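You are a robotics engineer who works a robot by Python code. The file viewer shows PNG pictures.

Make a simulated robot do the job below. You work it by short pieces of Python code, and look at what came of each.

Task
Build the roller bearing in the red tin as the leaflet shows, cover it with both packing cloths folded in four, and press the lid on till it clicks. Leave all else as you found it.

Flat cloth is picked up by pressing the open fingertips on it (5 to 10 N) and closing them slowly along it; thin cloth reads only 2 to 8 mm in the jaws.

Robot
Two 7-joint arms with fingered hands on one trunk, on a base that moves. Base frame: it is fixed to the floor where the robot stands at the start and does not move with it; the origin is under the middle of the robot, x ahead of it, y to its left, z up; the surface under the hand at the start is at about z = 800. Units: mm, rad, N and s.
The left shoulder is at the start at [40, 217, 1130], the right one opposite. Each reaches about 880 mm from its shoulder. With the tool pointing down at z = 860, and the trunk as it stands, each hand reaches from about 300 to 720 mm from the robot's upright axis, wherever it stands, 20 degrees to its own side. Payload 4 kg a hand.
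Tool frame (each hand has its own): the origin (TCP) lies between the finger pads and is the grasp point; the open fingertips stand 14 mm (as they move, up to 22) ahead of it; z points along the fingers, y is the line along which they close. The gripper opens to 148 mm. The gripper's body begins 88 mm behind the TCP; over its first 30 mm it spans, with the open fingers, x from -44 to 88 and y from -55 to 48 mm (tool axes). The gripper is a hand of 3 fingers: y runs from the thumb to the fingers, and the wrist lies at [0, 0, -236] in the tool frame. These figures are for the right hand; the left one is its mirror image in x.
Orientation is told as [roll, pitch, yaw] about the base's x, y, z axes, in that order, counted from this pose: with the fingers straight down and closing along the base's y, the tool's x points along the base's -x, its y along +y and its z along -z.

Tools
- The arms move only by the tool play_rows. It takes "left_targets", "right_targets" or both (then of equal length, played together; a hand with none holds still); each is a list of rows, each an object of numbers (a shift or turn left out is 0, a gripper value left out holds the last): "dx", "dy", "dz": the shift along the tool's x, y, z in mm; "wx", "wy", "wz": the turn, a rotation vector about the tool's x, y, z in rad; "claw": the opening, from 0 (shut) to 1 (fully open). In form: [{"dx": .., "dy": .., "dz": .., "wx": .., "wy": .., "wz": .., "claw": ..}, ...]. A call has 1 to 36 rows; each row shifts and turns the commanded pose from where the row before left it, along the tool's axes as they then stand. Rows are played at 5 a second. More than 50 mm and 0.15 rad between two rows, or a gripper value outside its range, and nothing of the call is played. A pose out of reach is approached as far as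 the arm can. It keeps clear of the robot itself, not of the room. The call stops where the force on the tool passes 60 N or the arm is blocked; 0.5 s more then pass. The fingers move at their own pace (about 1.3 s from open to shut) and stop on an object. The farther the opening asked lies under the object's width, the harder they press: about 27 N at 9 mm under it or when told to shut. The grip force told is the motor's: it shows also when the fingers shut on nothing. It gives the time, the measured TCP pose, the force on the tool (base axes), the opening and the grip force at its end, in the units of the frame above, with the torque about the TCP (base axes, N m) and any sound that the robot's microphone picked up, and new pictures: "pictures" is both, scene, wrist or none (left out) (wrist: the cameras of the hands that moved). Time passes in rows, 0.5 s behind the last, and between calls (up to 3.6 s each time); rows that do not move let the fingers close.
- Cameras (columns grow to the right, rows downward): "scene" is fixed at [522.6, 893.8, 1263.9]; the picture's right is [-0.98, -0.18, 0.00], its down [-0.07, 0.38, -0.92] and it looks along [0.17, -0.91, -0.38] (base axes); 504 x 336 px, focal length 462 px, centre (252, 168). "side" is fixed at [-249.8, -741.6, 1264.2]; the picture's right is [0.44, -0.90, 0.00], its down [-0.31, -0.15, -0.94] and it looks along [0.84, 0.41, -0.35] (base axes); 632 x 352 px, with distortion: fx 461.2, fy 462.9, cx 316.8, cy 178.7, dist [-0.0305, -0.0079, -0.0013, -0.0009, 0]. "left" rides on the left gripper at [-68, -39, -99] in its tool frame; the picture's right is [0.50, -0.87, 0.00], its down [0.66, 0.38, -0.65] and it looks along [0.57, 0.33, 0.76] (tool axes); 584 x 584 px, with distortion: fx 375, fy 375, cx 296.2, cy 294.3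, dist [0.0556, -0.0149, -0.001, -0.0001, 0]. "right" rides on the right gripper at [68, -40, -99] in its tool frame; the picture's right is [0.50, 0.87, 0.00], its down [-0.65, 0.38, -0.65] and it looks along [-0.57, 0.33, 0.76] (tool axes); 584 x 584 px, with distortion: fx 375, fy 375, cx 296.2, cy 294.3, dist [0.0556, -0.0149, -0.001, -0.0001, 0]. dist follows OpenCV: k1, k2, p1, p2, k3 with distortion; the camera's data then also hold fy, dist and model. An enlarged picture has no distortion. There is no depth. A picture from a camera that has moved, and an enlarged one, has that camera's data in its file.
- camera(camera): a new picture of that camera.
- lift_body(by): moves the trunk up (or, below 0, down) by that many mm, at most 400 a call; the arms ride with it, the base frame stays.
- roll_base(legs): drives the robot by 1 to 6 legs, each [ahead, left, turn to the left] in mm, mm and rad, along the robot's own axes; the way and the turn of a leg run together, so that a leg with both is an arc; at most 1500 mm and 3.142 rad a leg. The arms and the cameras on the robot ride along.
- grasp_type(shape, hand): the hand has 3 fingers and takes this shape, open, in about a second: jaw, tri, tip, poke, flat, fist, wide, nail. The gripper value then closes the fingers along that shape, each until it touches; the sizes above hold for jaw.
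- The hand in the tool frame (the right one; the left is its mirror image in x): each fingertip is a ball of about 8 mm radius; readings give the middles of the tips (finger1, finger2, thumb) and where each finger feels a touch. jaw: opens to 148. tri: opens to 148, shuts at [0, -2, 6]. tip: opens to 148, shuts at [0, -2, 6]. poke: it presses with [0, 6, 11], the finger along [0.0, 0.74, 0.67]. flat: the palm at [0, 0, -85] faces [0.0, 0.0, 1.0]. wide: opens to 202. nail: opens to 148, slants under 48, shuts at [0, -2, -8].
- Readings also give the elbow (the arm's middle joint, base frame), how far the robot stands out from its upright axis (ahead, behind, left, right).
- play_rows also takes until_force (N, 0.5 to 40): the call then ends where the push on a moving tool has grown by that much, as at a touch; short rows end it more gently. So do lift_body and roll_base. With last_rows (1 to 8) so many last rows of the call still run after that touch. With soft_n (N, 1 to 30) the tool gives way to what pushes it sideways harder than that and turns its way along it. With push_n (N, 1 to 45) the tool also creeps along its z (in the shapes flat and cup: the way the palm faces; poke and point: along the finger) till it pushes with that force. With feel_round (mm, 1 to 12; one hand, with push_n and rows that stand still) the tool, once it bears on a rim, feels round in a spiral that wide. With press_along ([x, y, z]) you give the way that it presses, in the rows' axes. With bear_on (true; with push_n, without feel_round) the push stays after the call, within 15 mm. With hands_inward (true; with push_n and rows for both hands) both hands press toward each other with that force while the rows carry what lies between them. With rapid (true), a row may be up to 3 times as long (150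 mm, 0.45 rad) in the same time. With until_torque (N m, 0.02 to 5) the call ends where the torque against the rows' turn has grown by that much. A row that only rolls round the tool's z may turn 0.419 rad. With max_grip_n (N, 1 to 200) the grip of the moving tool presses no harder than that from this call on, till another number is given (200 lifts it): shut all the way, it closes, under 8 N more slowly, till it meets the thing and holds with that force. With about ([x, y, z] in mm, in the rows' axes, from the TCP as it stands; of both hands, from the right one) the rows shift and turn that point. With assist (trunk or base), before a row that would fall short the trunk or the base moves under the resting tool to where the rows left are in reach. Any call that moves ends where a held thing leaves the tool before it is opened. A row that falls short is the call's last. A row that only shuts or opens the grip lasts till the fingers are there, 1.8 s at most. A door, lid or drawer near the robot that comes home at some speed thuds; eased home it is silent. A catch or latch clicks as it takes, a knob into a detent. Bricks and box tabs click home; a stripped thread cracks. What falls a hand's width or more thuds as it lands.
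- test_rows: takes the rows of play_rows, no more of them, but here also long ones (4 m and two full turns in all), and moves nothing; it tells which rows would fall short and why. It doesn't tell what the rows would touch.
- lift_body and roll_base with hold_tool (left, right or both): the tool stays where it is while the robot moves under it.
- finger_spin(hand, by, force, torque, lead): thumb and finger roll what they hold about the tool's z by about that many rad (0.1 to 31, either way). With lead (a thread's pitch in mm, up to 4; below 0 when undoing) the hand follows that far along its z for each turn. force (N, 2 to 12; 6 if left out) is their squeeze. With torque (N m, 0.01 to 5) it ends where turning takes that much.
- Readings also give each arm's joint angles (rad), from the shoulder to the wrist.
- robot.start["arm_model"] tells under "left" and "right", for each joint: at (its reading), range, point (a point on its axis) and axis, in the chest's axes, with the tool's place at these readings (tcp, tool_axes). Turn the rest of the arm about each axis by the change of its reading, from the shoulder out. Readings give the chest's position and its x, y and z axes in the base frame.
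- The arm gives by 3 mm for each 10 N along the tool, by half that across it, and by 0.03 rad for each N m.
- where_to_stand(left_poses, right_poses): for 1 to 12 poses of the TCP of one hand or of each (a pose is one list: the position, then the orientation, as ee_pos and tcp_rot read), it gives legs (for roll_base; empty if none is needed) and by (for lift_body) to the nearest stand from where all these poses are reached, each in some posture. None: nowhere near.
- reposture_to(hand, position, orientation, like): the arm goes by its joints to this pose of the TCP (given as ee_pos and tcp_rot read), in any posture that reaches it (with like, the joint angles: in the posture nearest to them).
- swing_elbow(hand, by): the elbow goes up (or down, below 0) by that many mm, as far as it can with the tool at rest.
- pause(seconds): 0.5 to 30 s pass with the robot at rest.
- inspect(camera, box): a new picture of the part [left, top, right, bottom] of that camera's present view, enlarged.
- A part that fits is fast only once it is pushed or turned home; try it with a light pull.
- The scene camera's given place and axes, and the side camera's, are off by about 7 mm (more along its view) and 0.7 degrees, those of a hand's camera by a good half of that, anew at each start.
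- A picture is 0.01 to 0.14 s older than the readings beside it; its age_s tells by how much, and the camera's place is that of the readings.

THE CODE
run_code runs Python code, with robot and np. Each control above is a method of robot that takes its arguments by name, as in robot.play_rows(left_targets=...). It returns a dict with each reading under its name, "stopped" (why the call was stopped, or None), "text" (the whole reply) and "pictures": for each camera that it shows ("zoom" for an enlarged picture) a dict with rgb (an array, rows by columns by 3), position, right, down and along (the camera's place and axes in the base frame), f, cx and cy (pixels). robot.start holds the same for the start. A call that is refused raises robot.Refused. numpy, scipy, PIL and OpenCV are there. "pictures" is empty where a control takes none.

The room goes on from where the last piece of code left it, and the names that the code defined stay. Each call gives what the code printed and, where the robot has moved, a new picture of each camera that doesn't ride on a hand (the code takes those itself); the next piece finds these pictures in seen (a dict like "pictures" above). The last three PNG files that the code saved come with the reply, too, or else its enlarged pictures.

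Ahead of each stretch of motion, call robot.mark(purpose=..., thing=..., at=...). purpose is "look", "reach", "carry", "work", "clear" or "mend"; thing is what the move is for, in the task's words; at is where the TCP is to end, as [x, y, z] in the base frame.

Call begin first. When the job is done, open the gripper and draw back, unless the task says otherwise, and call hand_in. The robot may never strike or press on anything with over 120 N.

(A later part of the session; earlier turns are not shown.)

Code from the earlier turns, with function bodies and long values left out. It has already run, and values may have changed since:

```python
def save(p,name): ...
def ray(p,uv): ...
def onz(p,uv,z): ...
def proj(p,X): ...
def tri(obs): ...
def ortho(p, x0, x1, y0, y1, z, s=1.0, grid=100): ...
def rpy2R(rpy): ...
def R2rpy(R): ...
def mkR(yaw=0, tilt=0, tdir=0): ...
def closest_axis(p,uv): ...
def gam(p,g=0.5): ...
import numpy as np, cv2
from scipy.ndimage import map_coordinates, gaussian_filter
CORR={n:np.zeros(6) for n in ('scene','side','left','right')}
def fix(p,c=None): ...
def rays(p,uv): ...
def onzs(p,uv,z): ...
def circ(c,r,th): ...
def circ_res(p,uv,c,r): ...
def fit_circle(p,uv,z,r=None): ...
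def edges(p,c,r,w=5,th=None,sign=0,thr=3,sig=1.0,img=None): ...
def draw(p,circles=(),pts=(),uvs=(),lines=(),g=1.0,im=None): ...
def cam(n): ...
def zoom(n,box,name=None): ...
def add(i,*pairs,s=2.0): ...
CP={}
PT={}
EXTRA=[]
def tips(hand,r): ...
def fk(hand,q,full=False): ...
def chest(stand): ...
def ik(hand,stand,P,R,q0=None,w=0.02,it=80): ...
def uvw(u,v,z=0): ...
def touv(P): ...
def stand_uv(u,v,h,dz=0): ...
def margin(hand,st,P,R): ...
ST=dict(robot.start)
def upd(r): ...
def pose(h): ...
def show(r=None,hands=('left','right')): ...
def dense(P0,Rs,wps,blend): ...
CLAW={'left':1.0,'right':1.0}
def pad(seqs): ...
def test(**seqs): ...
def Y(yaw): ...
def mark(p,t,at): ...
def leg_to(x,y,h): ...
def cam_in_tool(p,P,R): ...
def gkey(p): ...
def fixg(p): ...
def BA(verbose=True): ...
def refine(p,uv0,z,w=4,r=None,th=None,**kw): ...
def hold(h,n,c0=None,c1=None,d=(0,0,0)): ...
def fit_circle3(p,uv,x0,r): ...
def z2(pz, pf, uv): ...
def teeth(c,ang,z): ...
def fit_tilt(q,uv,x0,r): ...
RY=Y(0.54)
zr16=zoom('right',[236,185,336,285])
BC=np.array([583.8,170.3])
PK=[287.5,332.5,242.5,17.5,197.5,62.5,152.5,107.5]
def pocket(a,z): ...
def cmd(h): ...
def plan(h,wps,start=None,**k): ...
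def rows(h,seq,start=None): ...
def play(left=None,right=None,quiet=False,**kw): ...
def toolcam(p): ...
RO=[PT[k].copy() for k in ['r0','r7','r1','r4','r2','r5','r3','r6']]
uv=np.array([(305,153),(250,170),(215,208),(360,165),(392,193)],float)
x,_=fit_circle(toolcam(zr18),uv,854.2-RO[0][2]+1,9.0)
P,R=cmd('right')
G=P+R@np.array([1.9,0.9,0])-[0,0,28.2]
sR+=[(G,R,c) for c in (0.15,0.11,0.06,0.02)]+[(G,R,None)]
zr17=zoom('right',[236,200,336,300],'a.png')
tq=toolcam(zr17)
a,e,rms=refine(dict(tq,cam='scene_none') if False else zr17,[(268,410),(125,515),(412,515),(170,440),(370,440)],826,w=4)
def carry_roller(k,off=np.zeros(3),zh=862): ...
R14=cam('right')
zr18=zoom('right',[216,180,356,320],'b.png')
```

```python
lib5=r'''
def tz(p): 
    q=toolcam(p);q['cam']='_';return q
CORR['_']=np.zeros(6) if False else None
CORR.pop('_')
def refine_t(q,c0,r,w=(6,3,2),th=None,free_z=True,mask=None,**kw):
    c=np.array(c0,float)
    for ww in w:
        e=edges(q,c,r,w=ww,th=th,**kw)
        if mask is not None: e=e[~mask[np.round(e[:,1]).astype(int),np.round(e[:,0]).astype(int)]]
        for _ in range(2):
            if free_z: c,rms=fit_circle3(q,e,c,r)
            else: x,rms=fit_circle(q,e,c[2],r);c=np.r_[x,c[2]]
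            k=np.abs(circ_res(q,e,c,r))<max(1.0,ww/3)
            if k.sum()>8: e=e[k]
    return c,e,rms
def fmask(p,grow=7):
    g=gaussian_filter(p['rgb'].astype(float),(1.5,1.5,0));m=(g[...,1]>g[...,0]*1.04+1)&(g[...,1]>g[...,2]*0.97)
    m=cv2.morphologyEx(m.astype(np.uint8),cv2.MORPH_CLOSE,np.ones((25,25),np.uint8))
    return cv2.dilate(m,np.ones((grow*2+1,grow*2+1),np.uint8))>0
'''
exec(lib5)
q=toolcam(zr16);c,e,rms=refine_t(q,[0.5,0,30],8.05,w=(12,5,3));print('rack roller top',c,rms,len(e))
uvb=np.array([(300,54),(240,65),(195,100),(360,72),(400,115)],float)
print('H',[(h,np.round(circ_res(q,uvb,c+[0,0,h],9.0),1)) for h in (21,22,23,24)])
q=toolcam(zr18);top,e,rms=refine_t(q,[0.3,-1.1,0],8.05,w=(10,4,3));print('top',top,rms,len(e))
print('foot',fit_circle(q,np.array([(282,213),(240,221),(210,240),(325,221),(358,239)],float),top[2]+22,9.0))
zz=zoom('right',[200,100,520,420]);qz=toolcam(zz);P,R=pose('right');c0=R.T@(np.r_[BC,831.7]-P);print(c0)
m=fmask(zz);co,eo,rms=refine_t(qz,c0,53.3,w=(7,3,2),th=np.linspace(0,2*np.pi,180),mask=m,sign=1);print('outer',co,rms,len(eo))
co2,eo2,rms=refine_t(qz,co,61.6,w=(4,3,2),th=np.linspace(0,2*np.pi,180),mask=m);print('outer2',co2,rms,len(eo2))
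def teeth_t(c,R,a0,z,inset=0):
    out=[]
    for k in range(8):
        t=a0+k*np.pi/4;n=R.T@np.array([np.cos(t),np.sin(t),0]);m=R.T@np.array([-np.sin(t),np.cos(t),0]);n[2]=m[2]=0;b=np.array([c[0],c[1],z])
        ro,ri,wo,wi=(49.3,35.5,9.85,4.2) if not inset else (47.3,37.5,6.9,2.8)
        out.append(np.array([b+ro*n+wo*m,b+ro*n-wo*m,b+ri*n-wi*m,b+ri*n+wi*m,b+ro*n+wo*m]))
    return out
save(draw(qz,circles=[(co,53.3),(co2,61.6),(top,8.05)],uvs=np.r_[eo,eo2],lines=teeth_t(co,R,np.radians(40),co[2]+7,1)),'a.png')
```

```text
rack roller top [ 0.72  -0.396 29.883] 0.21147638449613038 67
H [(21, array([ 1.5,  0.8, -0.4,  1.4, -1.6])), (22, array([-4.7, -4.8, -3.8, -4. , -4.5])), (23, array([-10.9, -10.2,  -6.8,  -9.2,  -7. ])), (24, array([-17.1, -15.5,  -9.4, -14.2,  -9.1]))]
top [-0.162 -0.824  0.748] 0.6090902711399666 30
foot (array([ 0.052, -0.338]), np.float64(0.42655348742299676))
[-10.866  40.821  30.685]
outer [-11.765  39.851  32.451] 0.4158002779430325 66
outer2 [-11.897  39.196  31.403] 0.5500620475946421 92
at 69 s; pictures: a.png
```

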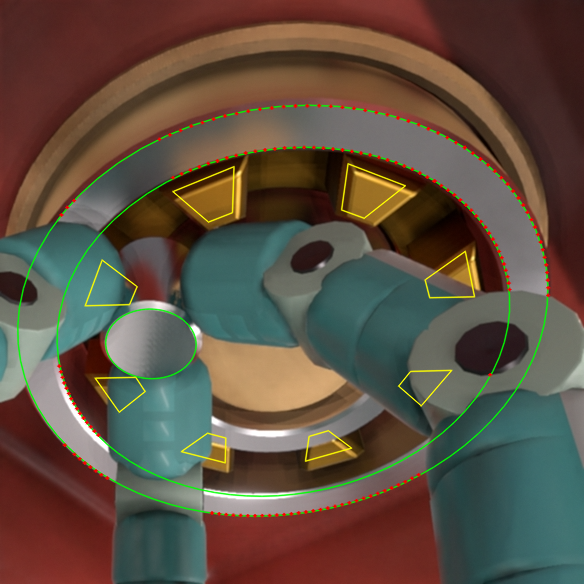

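```python
P,R=cmd('right');d=R@np.array([-1.15,-0.9,0]);d[2]=0
dz=[2,5,9,13,16,18,19.5]
sR=[(P+d*min(1,(k+1)/2)-[0,0,z],R,None) for k,z in enumerate(dz)]
mark('carry','roller 1',P+d-[0,0,19])
r=play(right=sR,until_force=2.5);print(ST['right_fingertips'])
R15=cam('right');save(R15,'a.png');zr19=zoom('right',[216,180,356,320],'b.png');zoom('scene',[243,195,333,255],'c.png')
```

```text
t 70.8 stopped stopped in row 7 (right hand): the force on the tool changed by as much as was asked; the commanded pose now lies on the row's line, as far along as the tool got base [192.1, -68.0, 0.179] chest [195.8, -62.9, 1129.4] [('right_touch', [[7.2, 4.4, 4.2], [-8.6, 4.5, 5.2], [-0.4, -10.3, 5.3]])]
  right [597.7, 129.1, 848.4] [0.004, 0.0, 0.543] F [-0.1, -0.5, -0.4] T [0.01, -0.01, -0.01] w 19.1 gf 8.5 q [1.606, -0.087, -1.759, 1.501, -2.021, 1.648, 2.292] elb [614.9, -148.7, 1136.8]
   meas-cmd right [0. 0. 0.]
[[11.8, 6.1, 3.9], [-13.0, 7.9, 5.8], [0.3, -14.3, 4.7]]
at 71 s; pictures: scene, side, a.png, b.png, c.png
```

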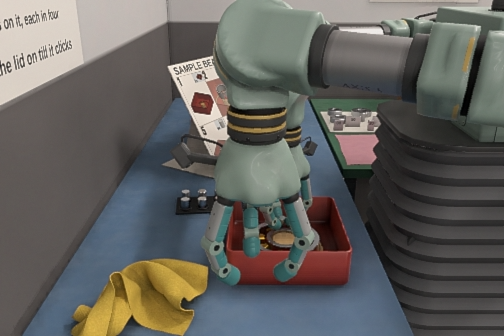

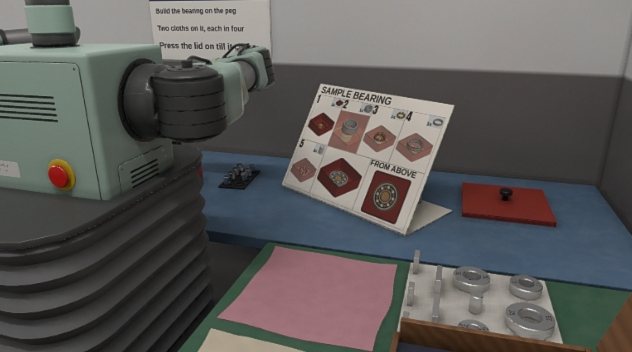

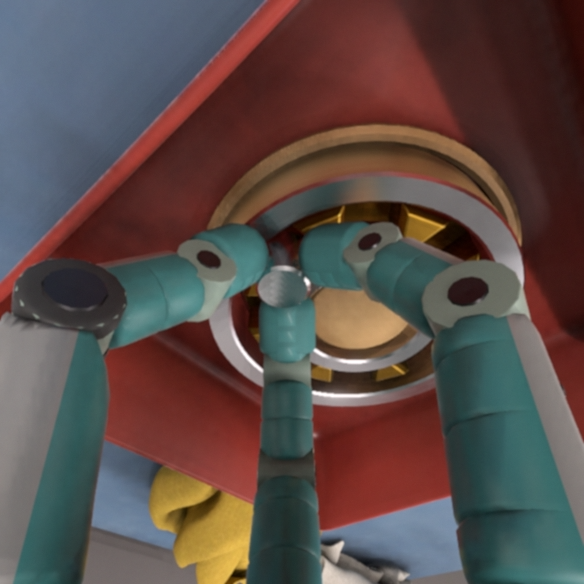

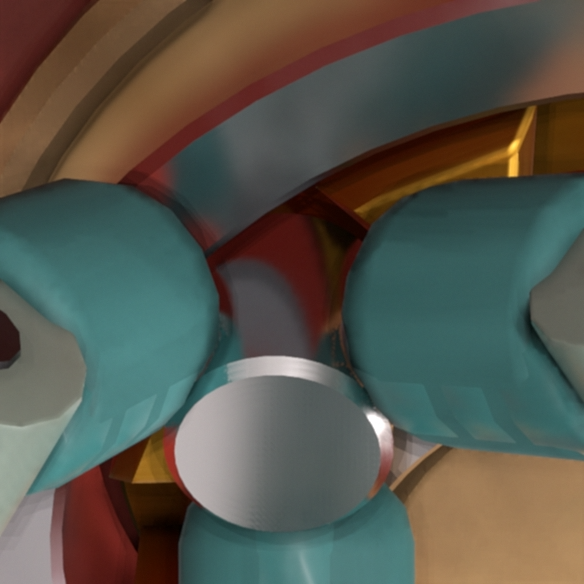

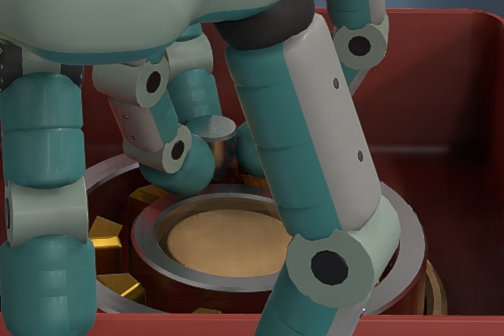

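```python
def ring_in_tool(zr=830.7,show_='a.png',a0=40,dc=(-1.3,1.2)):
    P,R=pose('right');c0=R.T@(np.r_[BC,zr]-P)
    uv=proj(toolcam(R15),circ(c0,66,np.linspace(0,6.28,40)));lo=uv.min(0);hi=uv.max(0);s=max(hi-lo);mid=(lo+hi)/2
    lo=np.clip(mid-s/2,0,584-s);zz=zoom('right',[lo[0],lo[1],lo[0]+s,lo[1]+s]);qz=toolcam(zz);m=fmask(zz);th=np.linspace(0,2*np.pi,180)
    co,eo,r1=refine_t(qz,c0,53.3,w=(7,3,2),th=th,mask=m,sign=1)
    co2,eo2,r2=refine_t(qz,co,61.6,w=(4,3,2),th=th,mask=m)
    print('ring in tool',co.round(2),round(r1,2),len(eo),co2.round(2),round(r2,2),len(eo2),'expected',c0.round(1))
    c=(co+co2)/2
    if show_: save(draw(qz,circles=[(co,53.3),(co2,61.6)],uvs=np.r_[eo,eo2],lines=teeth_t(c+R.T@np.r_[dc,0],R,np.radians(a0),c[2]+7,1)),show_)
    return c,zz
def pocket_tool(c,a,din=(-0.67,1.16),dc=(-1.3,1.2)):
    P,R=pose('right');t_=np.radians(a);n=np.array([np.cos(t_),np.sin(t_)]);t=np.array([-n[1],n[0]])
    w=(33+np.dot(din,n)+52.4)/2*n+np.dot(dc,t)*t
    return c+R.T@np.r_[w,0]
c,zz=ring_in_tool();print(pocket_tool(c,PK[0]))
```

```text
ring in tool [-11.01  41.45  18.55] 0.37 74 [-10.39  41.22  16.56] 0.21 67 expected [-9.4 42.4 17.9]
[ 0.051  0.674 17.391]
at 71 s; pictures: a.png
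```

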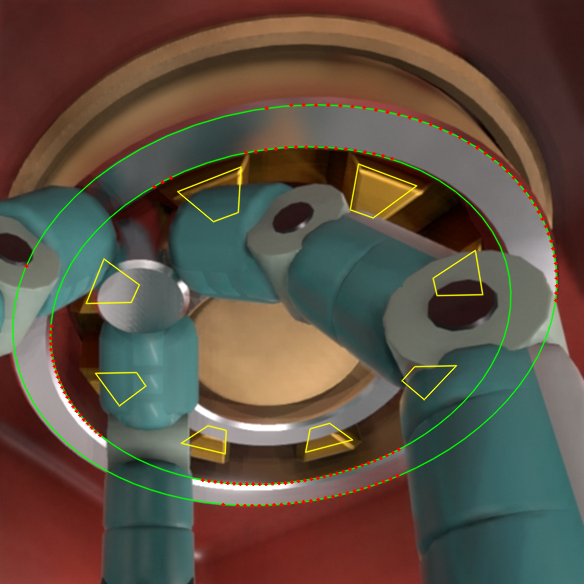

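```python
P,R=cmd('right');mark('clear','roller 1',P+[0,0,14])
sR=[(P,R,0.13),(P,R,0.2),(P+[0,0,2],R,None),(P+[0,0,8],R,None),(P+[0,0,16],R,None)]
r=play(right=sR);print(r['text'][-300:])
zr19=zoom('right',[196,150,396,350],'a.png');zoom('scene',[243,195,333,255],'c.png')
```

```text
t 72.9 stopped None base [192.1, -68.0, 0.179] chest [195.5, -63.1, 1129.4] []
  right [596.6, 128.9, 864.5] [0.004, -0.002, 0.543] F [0.6, 0.1, -0.4] T [0.03, 0.03, 0.04] w 30.3 gf 0.1 q [1.635, -0.086, -1.742, 1.508, -2.004, 1.669, 2.283] elb [614.4, -151.4, 1149.6]
   meas-cmd right [-1.1 -0.2  0.1]
rn about the tool's z of: [1.222, -5.236]
trunk travel left (down, up): [-301.0, 205.0]
robot x, y, heading: [192.1, -68.0, 0.179]
stands out: [583.0, 276.0, 604.0, 276.0]
chest position: [195.5, -63.1, 1129.4]
chest axes: [[0.9842, 0.1768, -0.0045], [-0.1768, 0.9842, -0.0024], [0.004, 0.0031, 1.0]]
at 73 s; pictures: scene, side, a.png, c.png
```

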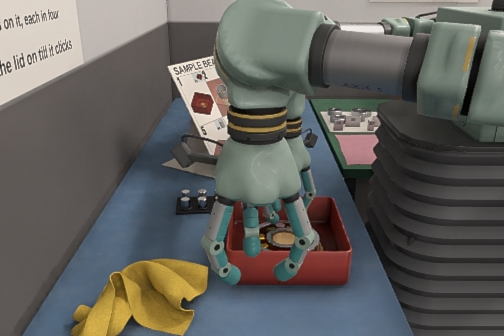

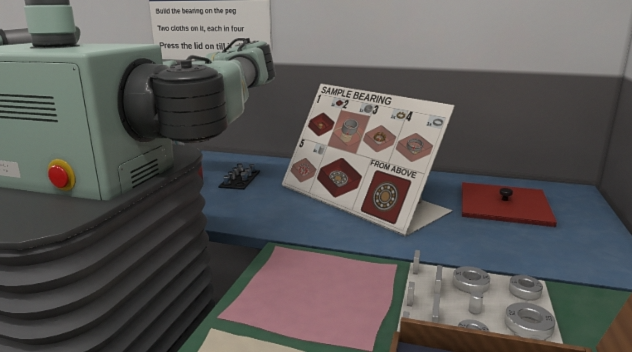

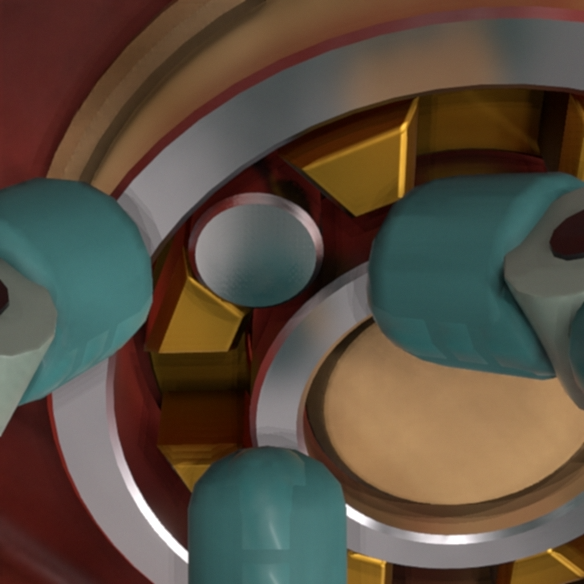

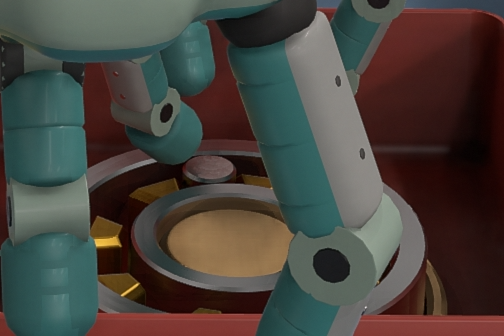

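```python
lib6=r'''
def roller_top(name='a.png',z0=0.0):
    zz=zoom('right',[233,222,333,322]);q=toolcam(zz);best=None
    for dx in (-2,0,2):
        for dy in (-2,0,2):
            try:
                c,e,rms=refine_t(q,[dx,dy-0.5,z0],8.05,w=(16,8,4,3),thr=1.5)
            except Exception: continue
            sc=len(e)-20*rms
            if abs(c[2]-z0)<4 and (best is None or sc>best[0]): best=(sc,c,e,rms)
    _,c,e,rms=best;print('roller top in tool',c.round(2),round(rms,2),len(e))
    if name: save(draw(q,circles=[(c,8.05)],uvs=e),name)
    return c,zz
def reach_roller(k,pre=()):
    P,R=cmd('right') if not pre else pre[-1][:2];G=RO[k]+[0,0,0.3]
    s=plan('right',[([P[0],P[1],892],RY,0.2),([G[0],G[1],892],None,None),(G,None,None)],v=38,acc=10,blend=[26,38],start=(P,R,0.2))
    mark('reach','roller %d'%(k+1),G);return list(pre)+s
def pinch(c):
    P,R=cmd('right');d=R@np.array([c[0]-0.6,c[1]+0.5,c[2]+0.2]);G=P+d;print('shift',d.round(1))
    return play(right=[(P+d*0.6,R,0.19),(G,R,0.16),(G,R,0.12),(G,R,0.06),(G,R,0.02),(G,R,None)],max_grip_n=8)
'''
exec(lib6)
r=play(right=reach_roller(1));c,_=roller_top();save(cam('right'),'b.png')
```

```text
t 75.4 stopped None base [192.0, -68.0, 0.179] chest [197.1, -64.1, 1129.3] []
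  right [705.6, 15.1, 826.1] [-0.008, -0.005, 0.536] F [0.2, 0.7, 0.7] T [-0.01, -0.04, 0.02] w 30.4 gf 0.0 q [1.59, 0.194, -1.819, 1.464, -2.005, 1.585, 2.009] elb [634.9, -249.6, 1129.9]
   meas-cmd right [-1.6 -1.1 -0.2]
roller top in tool [-0.04  0.17 -0.54] 0.33 61
at 75 s; pictures: scene, side, a.png, b.png
```

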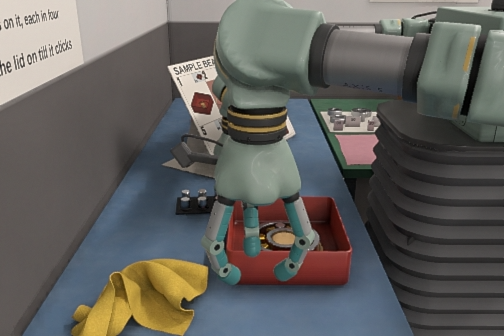

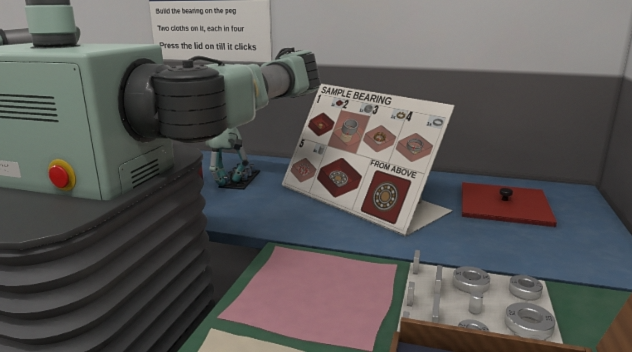

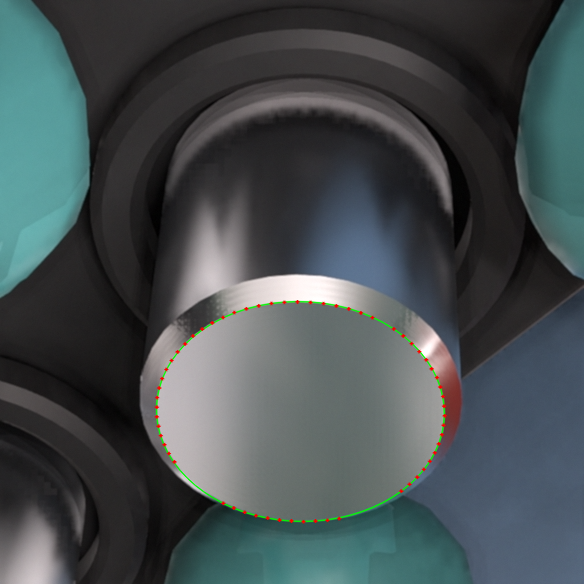

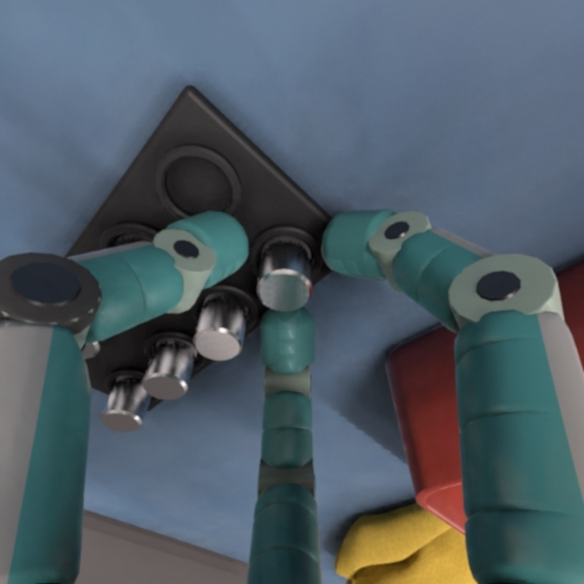

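```python
lib7=r'''
def held_ok(): return len(ST.get('right_touch',[]) or [])==3 and 15<ST['right_grip_width']<25
def upd(r):
    for k in ('left_touch','right_touch'): ST.pop(k,None)
    for k,v in r.items():
        if k not in ('pictures',): ST[k]=v
    return r
def aim(k):
    top,zt=roller_top('b.png',0.5)
    c,zz=ring_in_tool(show_='a.png');pk=pocket_tool(c,PK[k]);print('pocket',pk.round(2))
    return top,pk
'''
exec(lib7)
r=pinch(c)
if held_ok():
    r=play(right=carry_roller(1,zh=859))
    if not r['stopped']: top,pk=aim(1);zoom('right',[216,180,356,320],'c.png')
```

```text
shift [0.2 0.9 0.3]
t 77.9 stopped None base [192.1, -68.0, 0.179] chest [197.1, -64.0, 1129.3] [('right_touch', [[6.6, 4.7, 4.1], [-7.8, 4.7, 5.1], [0.2, -8.8, 4.9]])]
  right [705.9, 15.9, 825.8] [-0.005, -0.005, 0.536] F [-1.4, -0.1, 0.5] T [0.0, 0.0, 0.01] w 19.1 gf 5.4 q [1.59, 0.192, -1.819, 1.463, -2.005, 1.585, 2.009] elb [634.0, -251.0, 1132.2]
   meas-cmd right [-1.5 -1.2 -0.8]
t 80.6 stopped None base [192.1, -68.0, 0.179] chest [196.6, -63.6, 1129.4] [('right_touch', [[6.8, 5.2, 4.1], [-8.4, 3.7, 5.4], [-0.5, -9.7, 5.4]])]
  right [621.0, 150.3, 859.6] [-0.005, -0.005, 0.536] F [1.0, -0.1, -0.6] T [0.04, 0.0, 0.04] w 19.2 gf 6.2 q [1.628, -0.152, -1.765, 1.33, -1.979, 1.663, 2.178] elb [607.2, -127.8, 1146.3]
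   meas-cmd right [-0.7 -0.3  0.6]
roller top in tool [ 0.57 -0.51 -0.05] 0.45 63
ring in tool [22.45 35.32 28.93] 0.4 62 [22.52 35.27 26.8 ] 0.39 89 expected [21.9 36.3 28.6]
pocket [-0.11 -0.27 28.16]
at 81 s; pictures: scene, side, b.png, a.png, c.png
```

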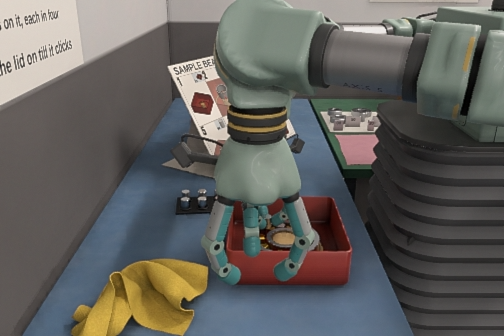

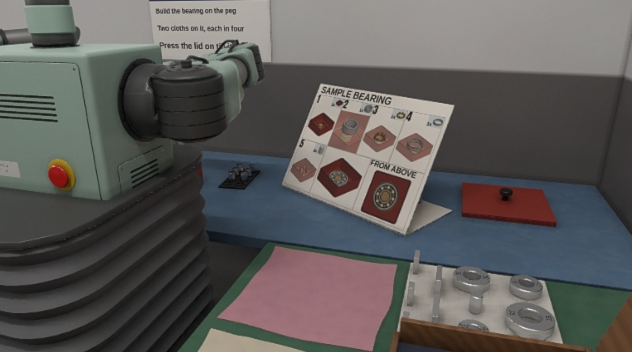

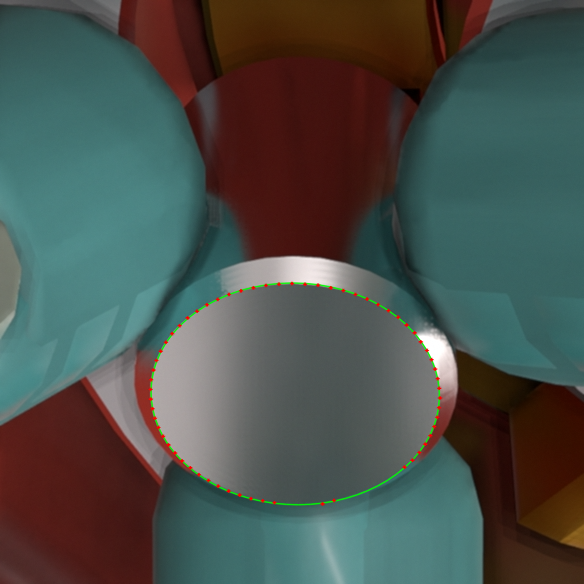

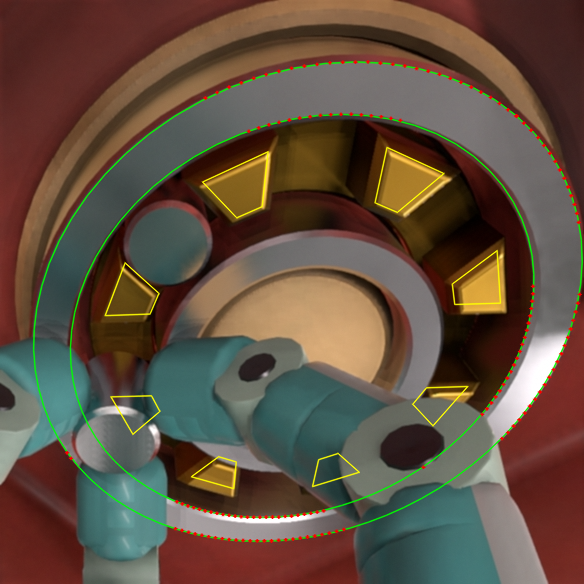

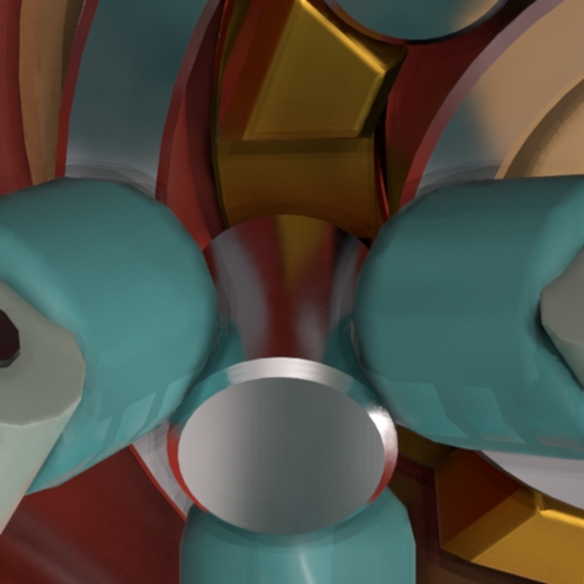

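```python
lib8=r'''
def insert(k,top,pk):
    P,R=cmd('right');d=R@np.array([pk[0]-top[0]-0.1,pk[1]-top[1]-0.1,0]);d[2]=0;D=pk[2]-17.0;print('shift',d.round(1),'down',round(D,1))
    s=[(P+d*f-[0,0,D*g],R,None) for f,g in ((0.7,0.1),(1,0.3),(1,0.6),(1,0.85),(1,1))]
    mark('carry','roller %d'%(k+1),s[-1][0]);z0=pose('right')[0][2]
    r=play(right=s,until_force=3)
    return (not r['stopped']) or z0-pose('right')[0][2]>D-2.5
def release(k,up=30):
    P,R=cmd('right');mark('clear','roller %d'%(k+1),P+[0,0,up])
    return [(P,R,0.13),(P,R,0.2),(P+[0,0,2],R,0.2)]
def look_bearing(name='c.png'): return zoom('scene',[243,205,333,265],name)
'''
exec(lib8)
ok=insert(1,top,pk);print(ok)
if ok:
    r=play(right=reach_roller(2,release(1)));c,_=roller_top();save(cam('right'),'b.png');look_bearing()
```

```text
shift [0.6 0.5 0. ] down 11.2
t 82.0 stopped None base [192.1, -68.0, 0.179] chest [196.6, -63.7, 1129.4] [('right_touch', [[7.9, 5.5, 5.3], [-8.7, 4.0, 4.0], [0.5, -10.7, 7.4]])]
  right [622.2, 151.0, 847.8] [-0.006, -0.006, 0.535] F [-1.4, -0.1, 0.6] T [0.01, 0.0, -0.02] w 19.2 gf 6.4 q [1.607, -0.154, -1.775, 1.319, -1.99, 1.649, 2.18] elb [601.9, -127.1, 1137.8]
   meas-cmd right [-0.1 -0.1 -0. ]
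True
t 86.0 stopped None base [192.1, -68.0, 0.179] chest [197.7, -65.4, 1129.9] []
  right [752.2, -11.1, 827.8] [-0.007, -0.003, 0.536] F [0.6, -0.4, -0.4] T [0.0, 0.0, 0.01] w 28.9 gf 0.1 q [1.593, 0.223, -1.834, 1.325, -1.962, 1.576, 1.836] elb [634.7, -259.2, 1131.4]
   meas-cmd right [-0.1 -0.6  1.4]
roller top in tool [0.04 0.22 0.29] 0.37 65
at 86 s; pictures: scene, side, a.png, b.png, c.png
```

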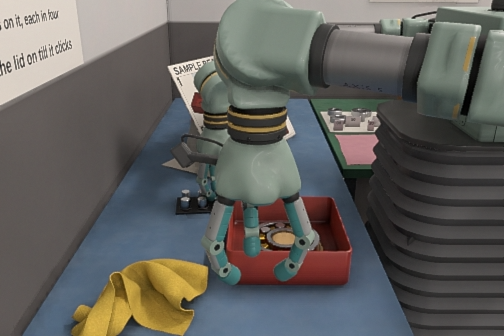

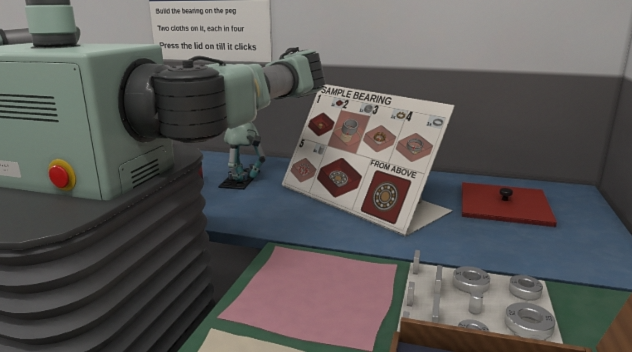

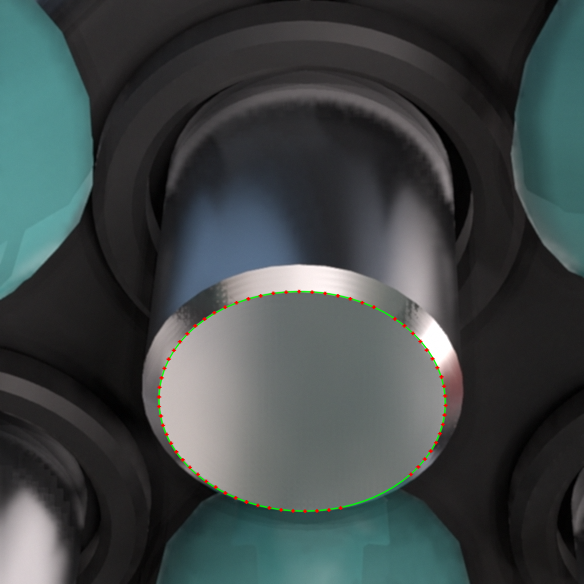

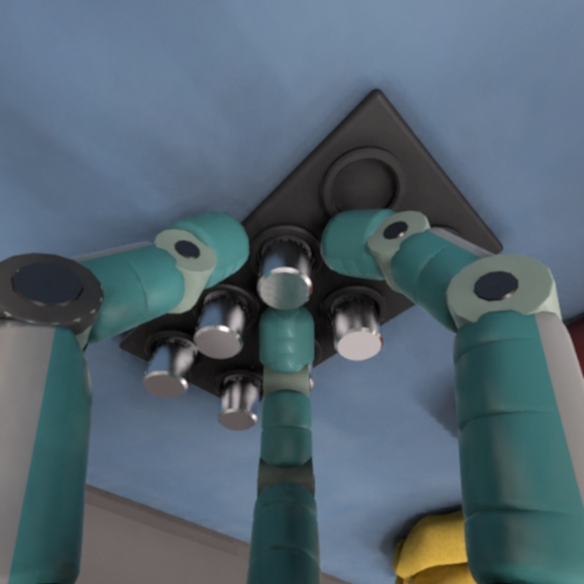

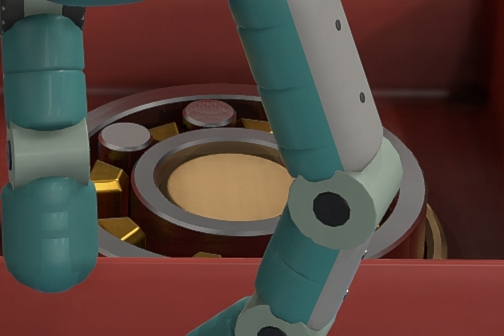

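```python
def fetch(k,c):
    r=pinch(c)
    if not held_ok(): print('NOT HELD');return None
    r=play(right=carry_roller(k,zh=859))
    if r['stopped'] or not held_ok(): print('LOST');return None
    return aim(k)
def put(k,top,pk,nxt=True):
    ok=insert(k,top,pk);print('inserted',ok)
    if ok and nxt:
        r=play(right=reach_roller(k+1,release(k)));c,_=roller_top('a.png');look_bearing('c.png');return c
res=fetch(2,c)
```

```text
shift [ 0.1  0.9 -0.5]
t 88.0 stopped None base [192.1, -68.0, 0.179] chest [197.8, -65.4, 1129.9] [('right_touch', [[7.1, 4.9, 3.8], [-7.7, 4.6, 4.2], [-0.9, -7.9, 3.7]])]
  right [752.3, -10.9, 827.6] [-0.007, -0.005, 0.536] F [0.7, -0.2, 0.2] T [-0.01, 0.01, 0.02] w 20.7 gf 7.9 q [1.593, 0.223, -1.834, 1.325, -1.962, 1.576, 1.838] elb [634.7, -259.2, 1131.4]
   meas-cmd right [-0.1 -1.3  1.7]
t 91.1 stopped None base [192.1, -68.0, 0.179] chest [194.7, -63.6, 1130.8] [('right_touch', [[7.7, 4.9, 4.2], [-7.9, 4.3, 4.2], [-0.4, -8.8, 3.7]])]
  right [564.5, 133.0, 858.2] [-0.008, -0.005, 0.537] F [-0.4, -0.6, -1.0] T [0.02, -0.02, -0.03] w 20.8 gf 7.7 q [1.628, -0.113, -1.747, 1.593, -2.03, 1.665, 2.409] elb [611.2, -141.4, 1145.9]
   meas-cmd right [ 0.4  0.6 -0.8]
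roller top in tool [ 1.06 -0.66 -0.97] 0.53 29
ring in tool [-38.52  21.61  29.12] 0.26 80 [-36.93  20.81  26.23] 0.28 85 expected [-35.5  22.4  27.5]
pocket [-0.82  0.39 27.66]
at 91 s; pictures: scene, side, b.png, a.png
```

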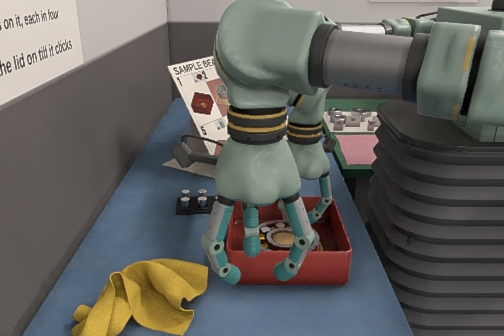

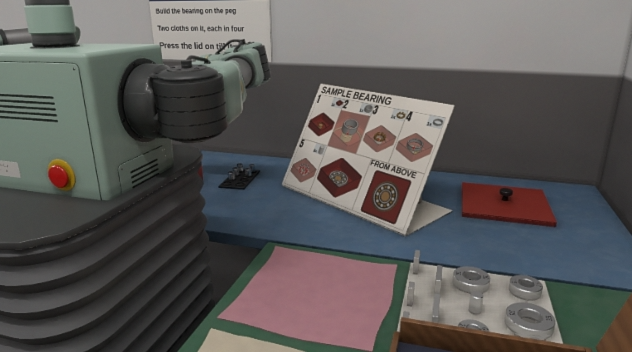

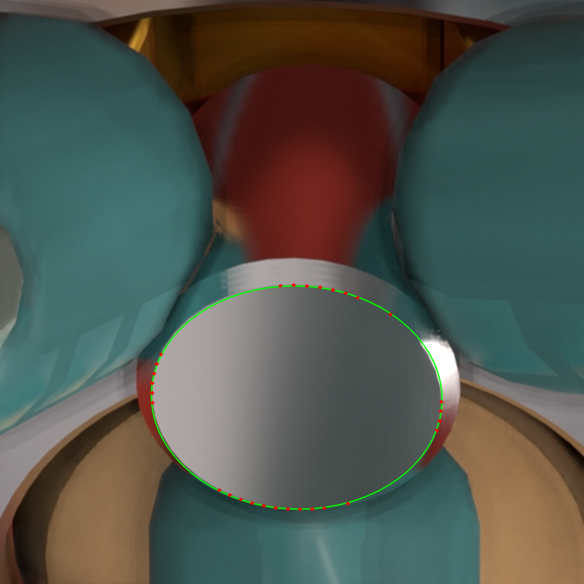

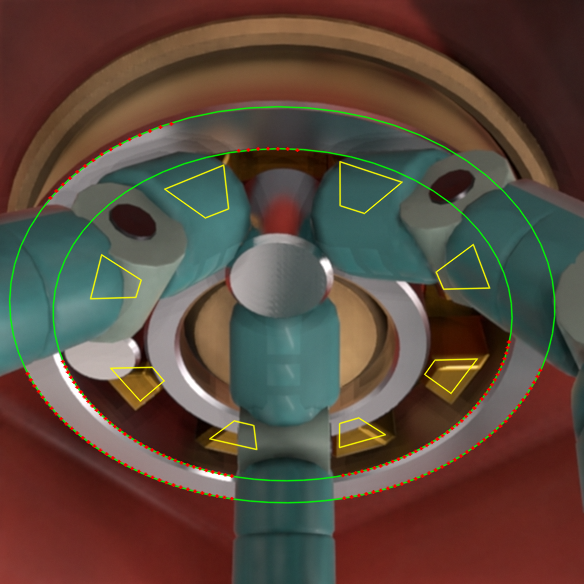

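```python
def aim(k):
    top,zt=roller_top('b.png',0.0)
    o=toolcam(zt)['position'];top=o+(top-o)*(-0.1-o[2])/(top[2]-o[2]);print('top at z=0',top.round(2))
    c,zz=ring_in_tool(show_='a.png');pk=pocket_tool(c,PK[k]);print('pocket',pk.round(2))
    return top,pk
c=put(2,np.array([0.5,-0.45,0]),res[1])
```

```text
shift [0.8 1.4 0. ] down 10.7
t 92.5 stopped None base [192.1, -68.0, 0.179] chest [194.7, -63.7, 1130.8] [('right_touch', [[6.2, 5.7, 4.6], [-7.9, 4.1, 4.8], [-0.4, -9.7, 3.7]])]
  right [565.3, 133.6, 847.7] [-0.008, -0.005, 0.537] F [0.4, -0.6, -0.3] T [-0.03, 0.01, 0.01] w 20.7 gf 7.8 q [1.609, -0.119, -1.759, 1.58, -2.04, 1.653, 2.409] elb [610.4, -138.3, 1138.9]
   meas-cmd right [ 0.4 -0.2 -0.6]
inserted True
t 96.6 stopped None base [192.1, -68.0, 0.179] chest [197.2, -64.1, 1129.8] []
  right [741.5, 25.5, 828.1] [-0.004, -0.004, 0.535] F [-0.5, 0.7, -0.7] T [0.01, 0.04, -0.03] w 30.0 gf 0.1 q [1.59, 0.136, -1.831, 1.267, -1.955, 1.585, 1.862] elb [633.8, -229.6, 1131.2]
   meas-cmd right [-0.2 -0.7  1.9]
roller top in tool [0.63 1.11 0.96] 0.34 66
at 97 s; pictures: scene, side, a.png, c.png
```

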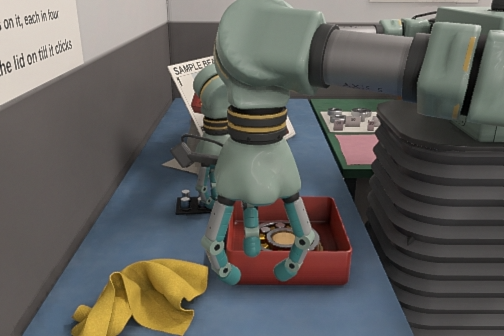

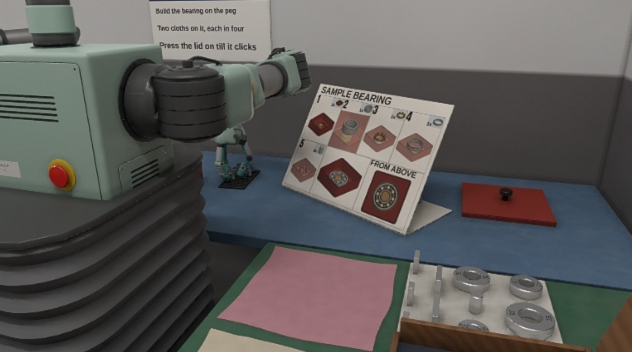

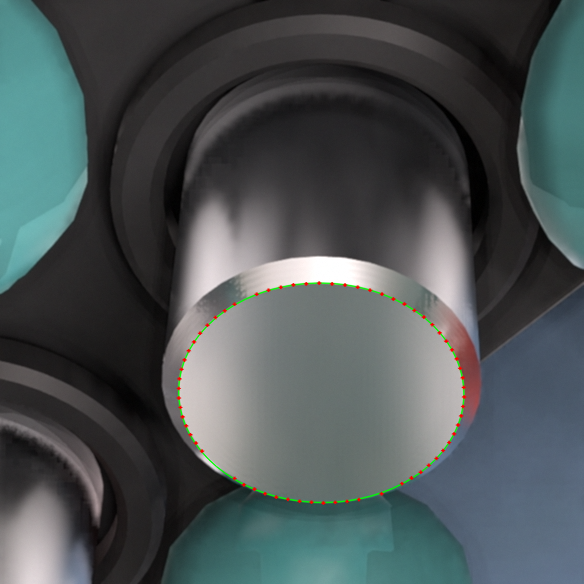

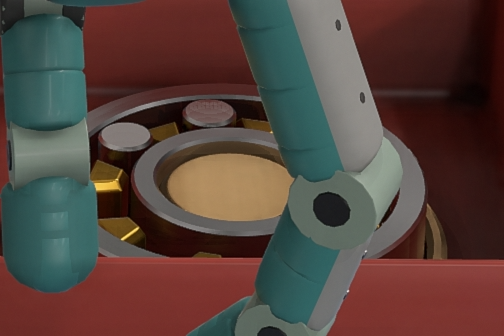

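```python
res=fetch(3,c)
```

```text
shift [-0.9  1.4 -1.2]
t 98.6 stopped None base [192.1, -68.0, 0.179] chest [197.1, -64.0, 1129.8] [('right_touch', [[7.1, 4.1, 5.2], [-7.6, 4.1, 5.5], [-0.7, -9.9, 6.0]])]
  right [741.4, 26.4, 826.4] [-0.004, -0.005, 0.535] F [0.2, 0.0, -0.3] T [-0.03, -0.04, 0.0] w 17.2 gf 7.0 q [1.587, 0.133, -1.831, 1.267, -1.957, 1.583, 1.868] elb [634.5, -227.6, 1129.5]
   meas-cmd right [ 0.6 -1.2  1.4]
t 101.5 stopped None base [192.1, -68.0, 0.179] chest [196.6, -63.5, 1129.4] [('right_touch', [[7.8, 3.7, 5.1], [-7.7, 3.9, 5.0], [0.4, -9.8, 5.0]])]
  right [625.4, 183.4, 859.1] [-0.008, -0.005, 0.536] F [-0.9, 0.0, -1.0] T [-0.02, 0.0, 0.02] w 17.1 gf 7.9 q [1.627, -0.253, -1.78, 1.157, -1.943, 1.662, 2.107] elb [588.0, -92.5, 1140.5]
   meas-cmd right [0.9 0.3 0.1]
roller top in tool [ 0.45 -1.02 -0.9 ] 0.59 58
top at z=0 [-0.15 -0.71 -0.1 ]
ring in tool [41.62  9.22 28.46] 0.16 71 [34.89 15.17 36.24] 0.4 18 expected [42.6 10.2 28.1]
pocket [-3.52  3.96 32.62]
at 101 s; pictures: scene, side, b.png, a.png
```

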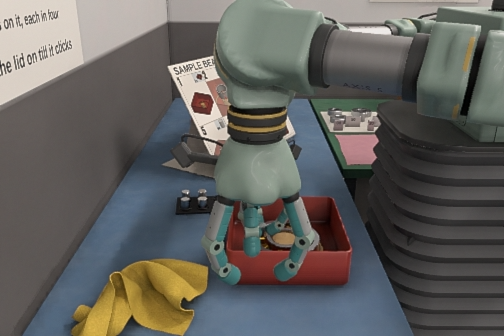

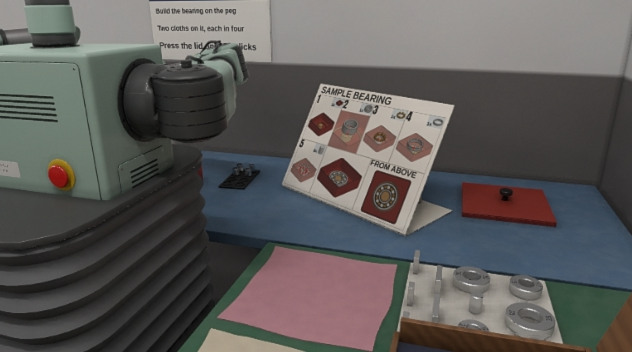

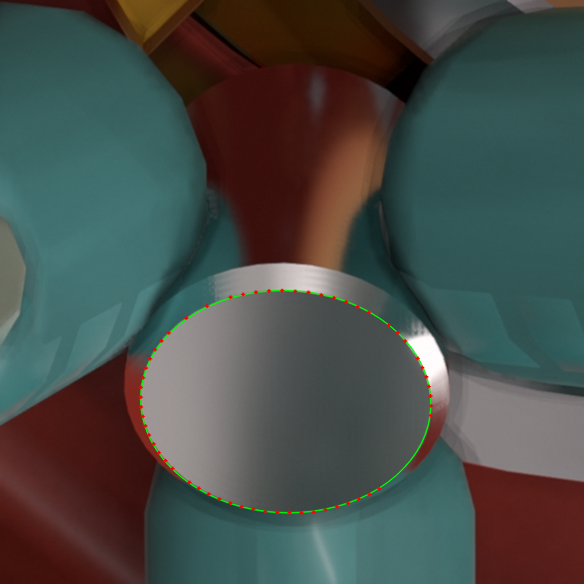

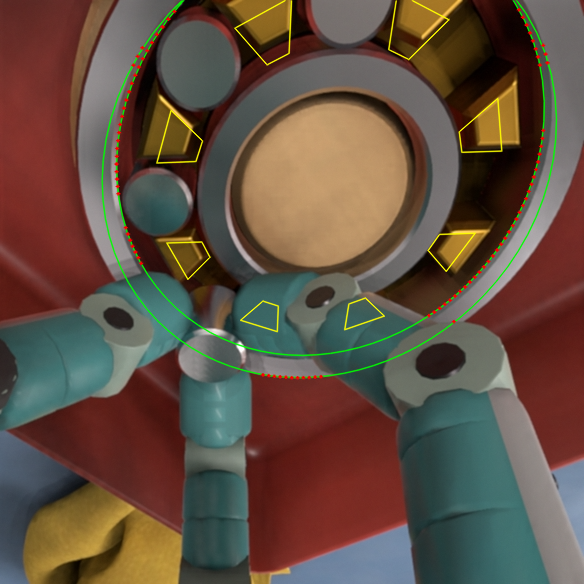

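```python
R16=cam('right');P,R=pose('right');c0=R.T@(np.r_[BC,830.7]-P)
uv=proj(toolcam(R16),circ(c0,66,np.linspace(0,6.28,40)));print(uv.min(0),uv.max(0))
save(draw(toolcam(R16),circles=[(c0,66),(c0,53.3)]),'b.png')
def ring_in_tool(zr=830.7,show_='a.png',a0=40,dc=(-1.3,1.2)):
    P,R=pose('right');c0=R.T@(np.r_[BC,zr]-P)
    uv=proj(toolcam(R15),circ(c0,66,np.linspace(0,6.28,40)));lo=np.maximum(uv.min(0)-6,0);hi=np.minimum(uv.max(0)+6,584)
    zz=zoom('right',[lo[0],lo[1],hi[0],hi[1]]);qz=toolcam(zz);m=fmask(zz);th=np.linspace(0,2*np.pi,180)
    co,eo,r1=refine_t(qz,c0,53.3,w=(7,3,2),th=th,mask=m,sign=1)
    co2,eo2,r2=refine_t(qz,co+[0,0,-1],61.6,w=(5,3,2),th=th,mask=m)
    print('ring in tool',co.round(2),round(r1,2),len(eo),co2.round(2),round(r2,2),len(eo2),'expected',c0.round(1),zz['f'],zz['cx'],zz['cy'])
    c=(co+co2)/2 if np.linalg.norm(co-co2)<4 else co-[0,0,0.8]
    if show_: save(draw(qz,circles=[(co,53.3),(co2,61.6)],uvs=np.r_[eo,eo2],lines=teeth_t(c+R.T@np.r_[dc,0],R,np.radians(a0),c[2]+7,1)),show_)
    return c,zz
cr,zz=ring_in_tool();pk=pocket_tool(cr,PK[3]);print(pk)
```

```text
[ 168.576 -160.126] [612.336 309.783]
ring in tool [41.62  9.22 28.43] 0.17 74 [42.13  8.61 25.66] 0.21 67 expected [42.6 10.2 28.1] 530.6 187.1 409.7
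[ 0.096  0.683 27.317]
at 101 s; pictures: b.png, a.png
```

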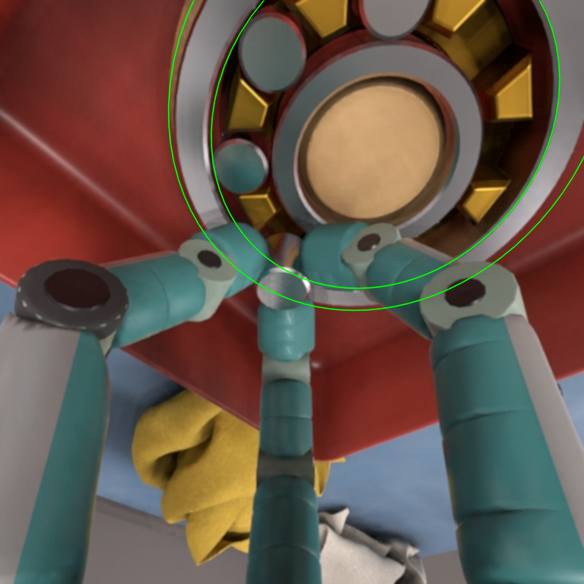

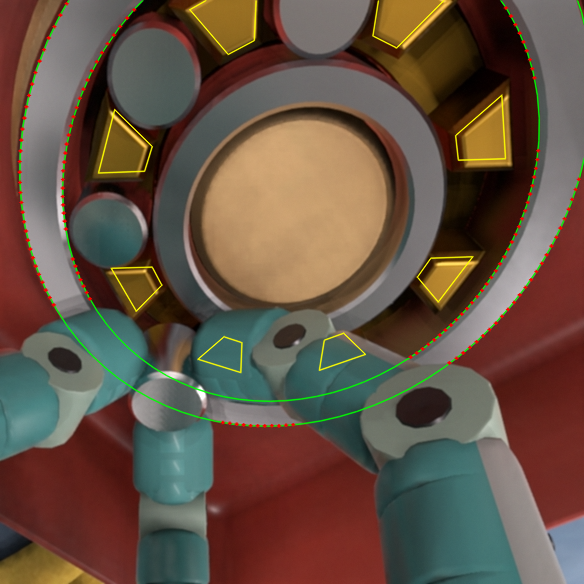

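```python
c=put(3,res[0],pk)
```

```text
shift [-0.8  1.   0. ] down 10.3
t 102.9 stopped None base [192.1, -68.0, 0.179] chest [196.7, -63.5, 1129.4] [('right_touch', [[6.5, 4.2, 5.3], [-7.2, 4.4, 4.9], [0.2, -11.1, 5.1]])]
  right [624.2, 183.6, 848.6] [-0.008, -0.005, 0.536] F [0.3, 0.1, -0.4] T [0.01, -0.03, 0.0] w 17.1 gf 8.0 q [1.607, -0.257, -1.789, 1.154, -1.951, 1.648, 2.114] elb [589.8, -94.4, 1138.3]
   meas-cmd right [ 0.5 -0.6 -0.1]
inserted True
t 107.4 stopped None base [192.1, -68.0, 0.179] chest [196.6, -63.6, 1130.1] []
  right [787.1, 0.2, 827.6] [-0.005, -0.004, 0.535] F [-0.4, -0.3, 0.1] T [0.01, 0.0, 0.02] w 29.9 gf 0.2 q [1.588, 0.143, -1.854, 1.096, -1.902, 1.581, 1.679] elb [634.8, -232.6, 1129.3]
   meas-cmd right [0.3 0.6 1. ]
roller top in tool [0.69 0.21 0.82] 0.37 61
at 107 s; pictures: scene, side, a.png, c.png
```

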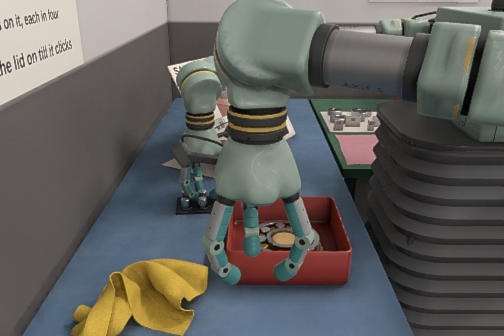

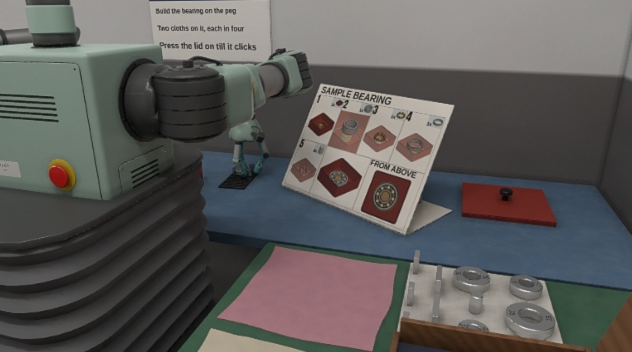

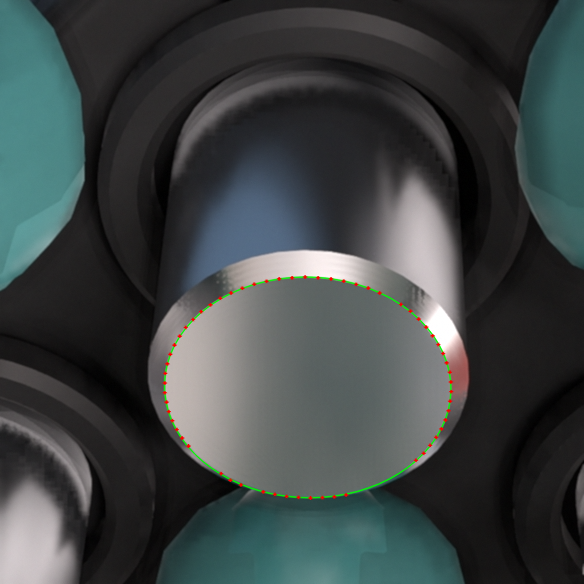

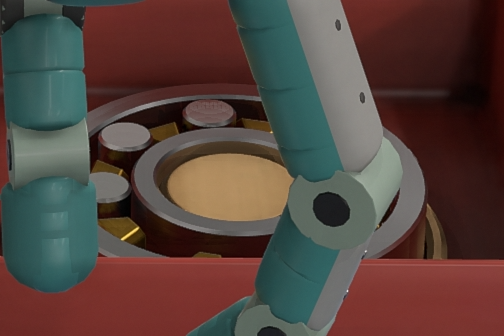

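```python
res=fetch(4,c)
```

```text
shift [-0.4  0.6 -1. ]
t 109.3 stopped None base [192.1, -68.0, 0.179] chest [196.6, -63.6, 1130.1] [('right_touch', [[6.7, 4.4, 5.0], [-8.7, 3.5, 4.9], [-0.9, -9.1, 4.7]])]
  right [786.7, 0.2, 827.2] [-0.005, -0.005, 0.535] F [1.2, 0.0, 0.4] T [-0.01, 0.01, 0.0] w 19.1 gf 7.6 q [1.588, 0.145, -1.854, 1.1, -1.902, 1.58, 1.682] elb [634.8, -232.6, 1129.3]
   meas-cmd right [0.3 0.  1.7]
t 112.6 stopped None base [192.1, -68.0, 0.179] chest [195.9, -63.4, 1129.8] [('right_touch', [[6.9, 4.6, 4.8], [-8.9, 4.3, 4.8], [-0.1, -9.2, 5.1]])]
  right [543.8, 158.3, 858.7] [-0.006, -0.005, 0.537] F [-0.9, -0.5, -1.2] T [0.03, -0.01, -0.01] w 19.1 gf 8.5 q [1.623, -0.192, -1.738, 1.546, -2.033, 1.676, 2.438] elb [599.0, -109.9, 1145.2]
   meas-cmd right [ 0.7  0.8 -0.3]
roller top in tool [ 0.49 -0.94  0.05] 0.6 40
top at z=0 [ 0.6 -1.  -0.1]
ring in tool [-42.09 -11.22  28.71] 0.41 53 [-42.28 -11.69  27.1 ] 0.45 96 expected [-40.4 -10.   28.3] 670.6 436.2 332.4
pocket [-0.84 -0.12 27.63]
at 113 s; pictures: scene, side, b.png, a.png
```

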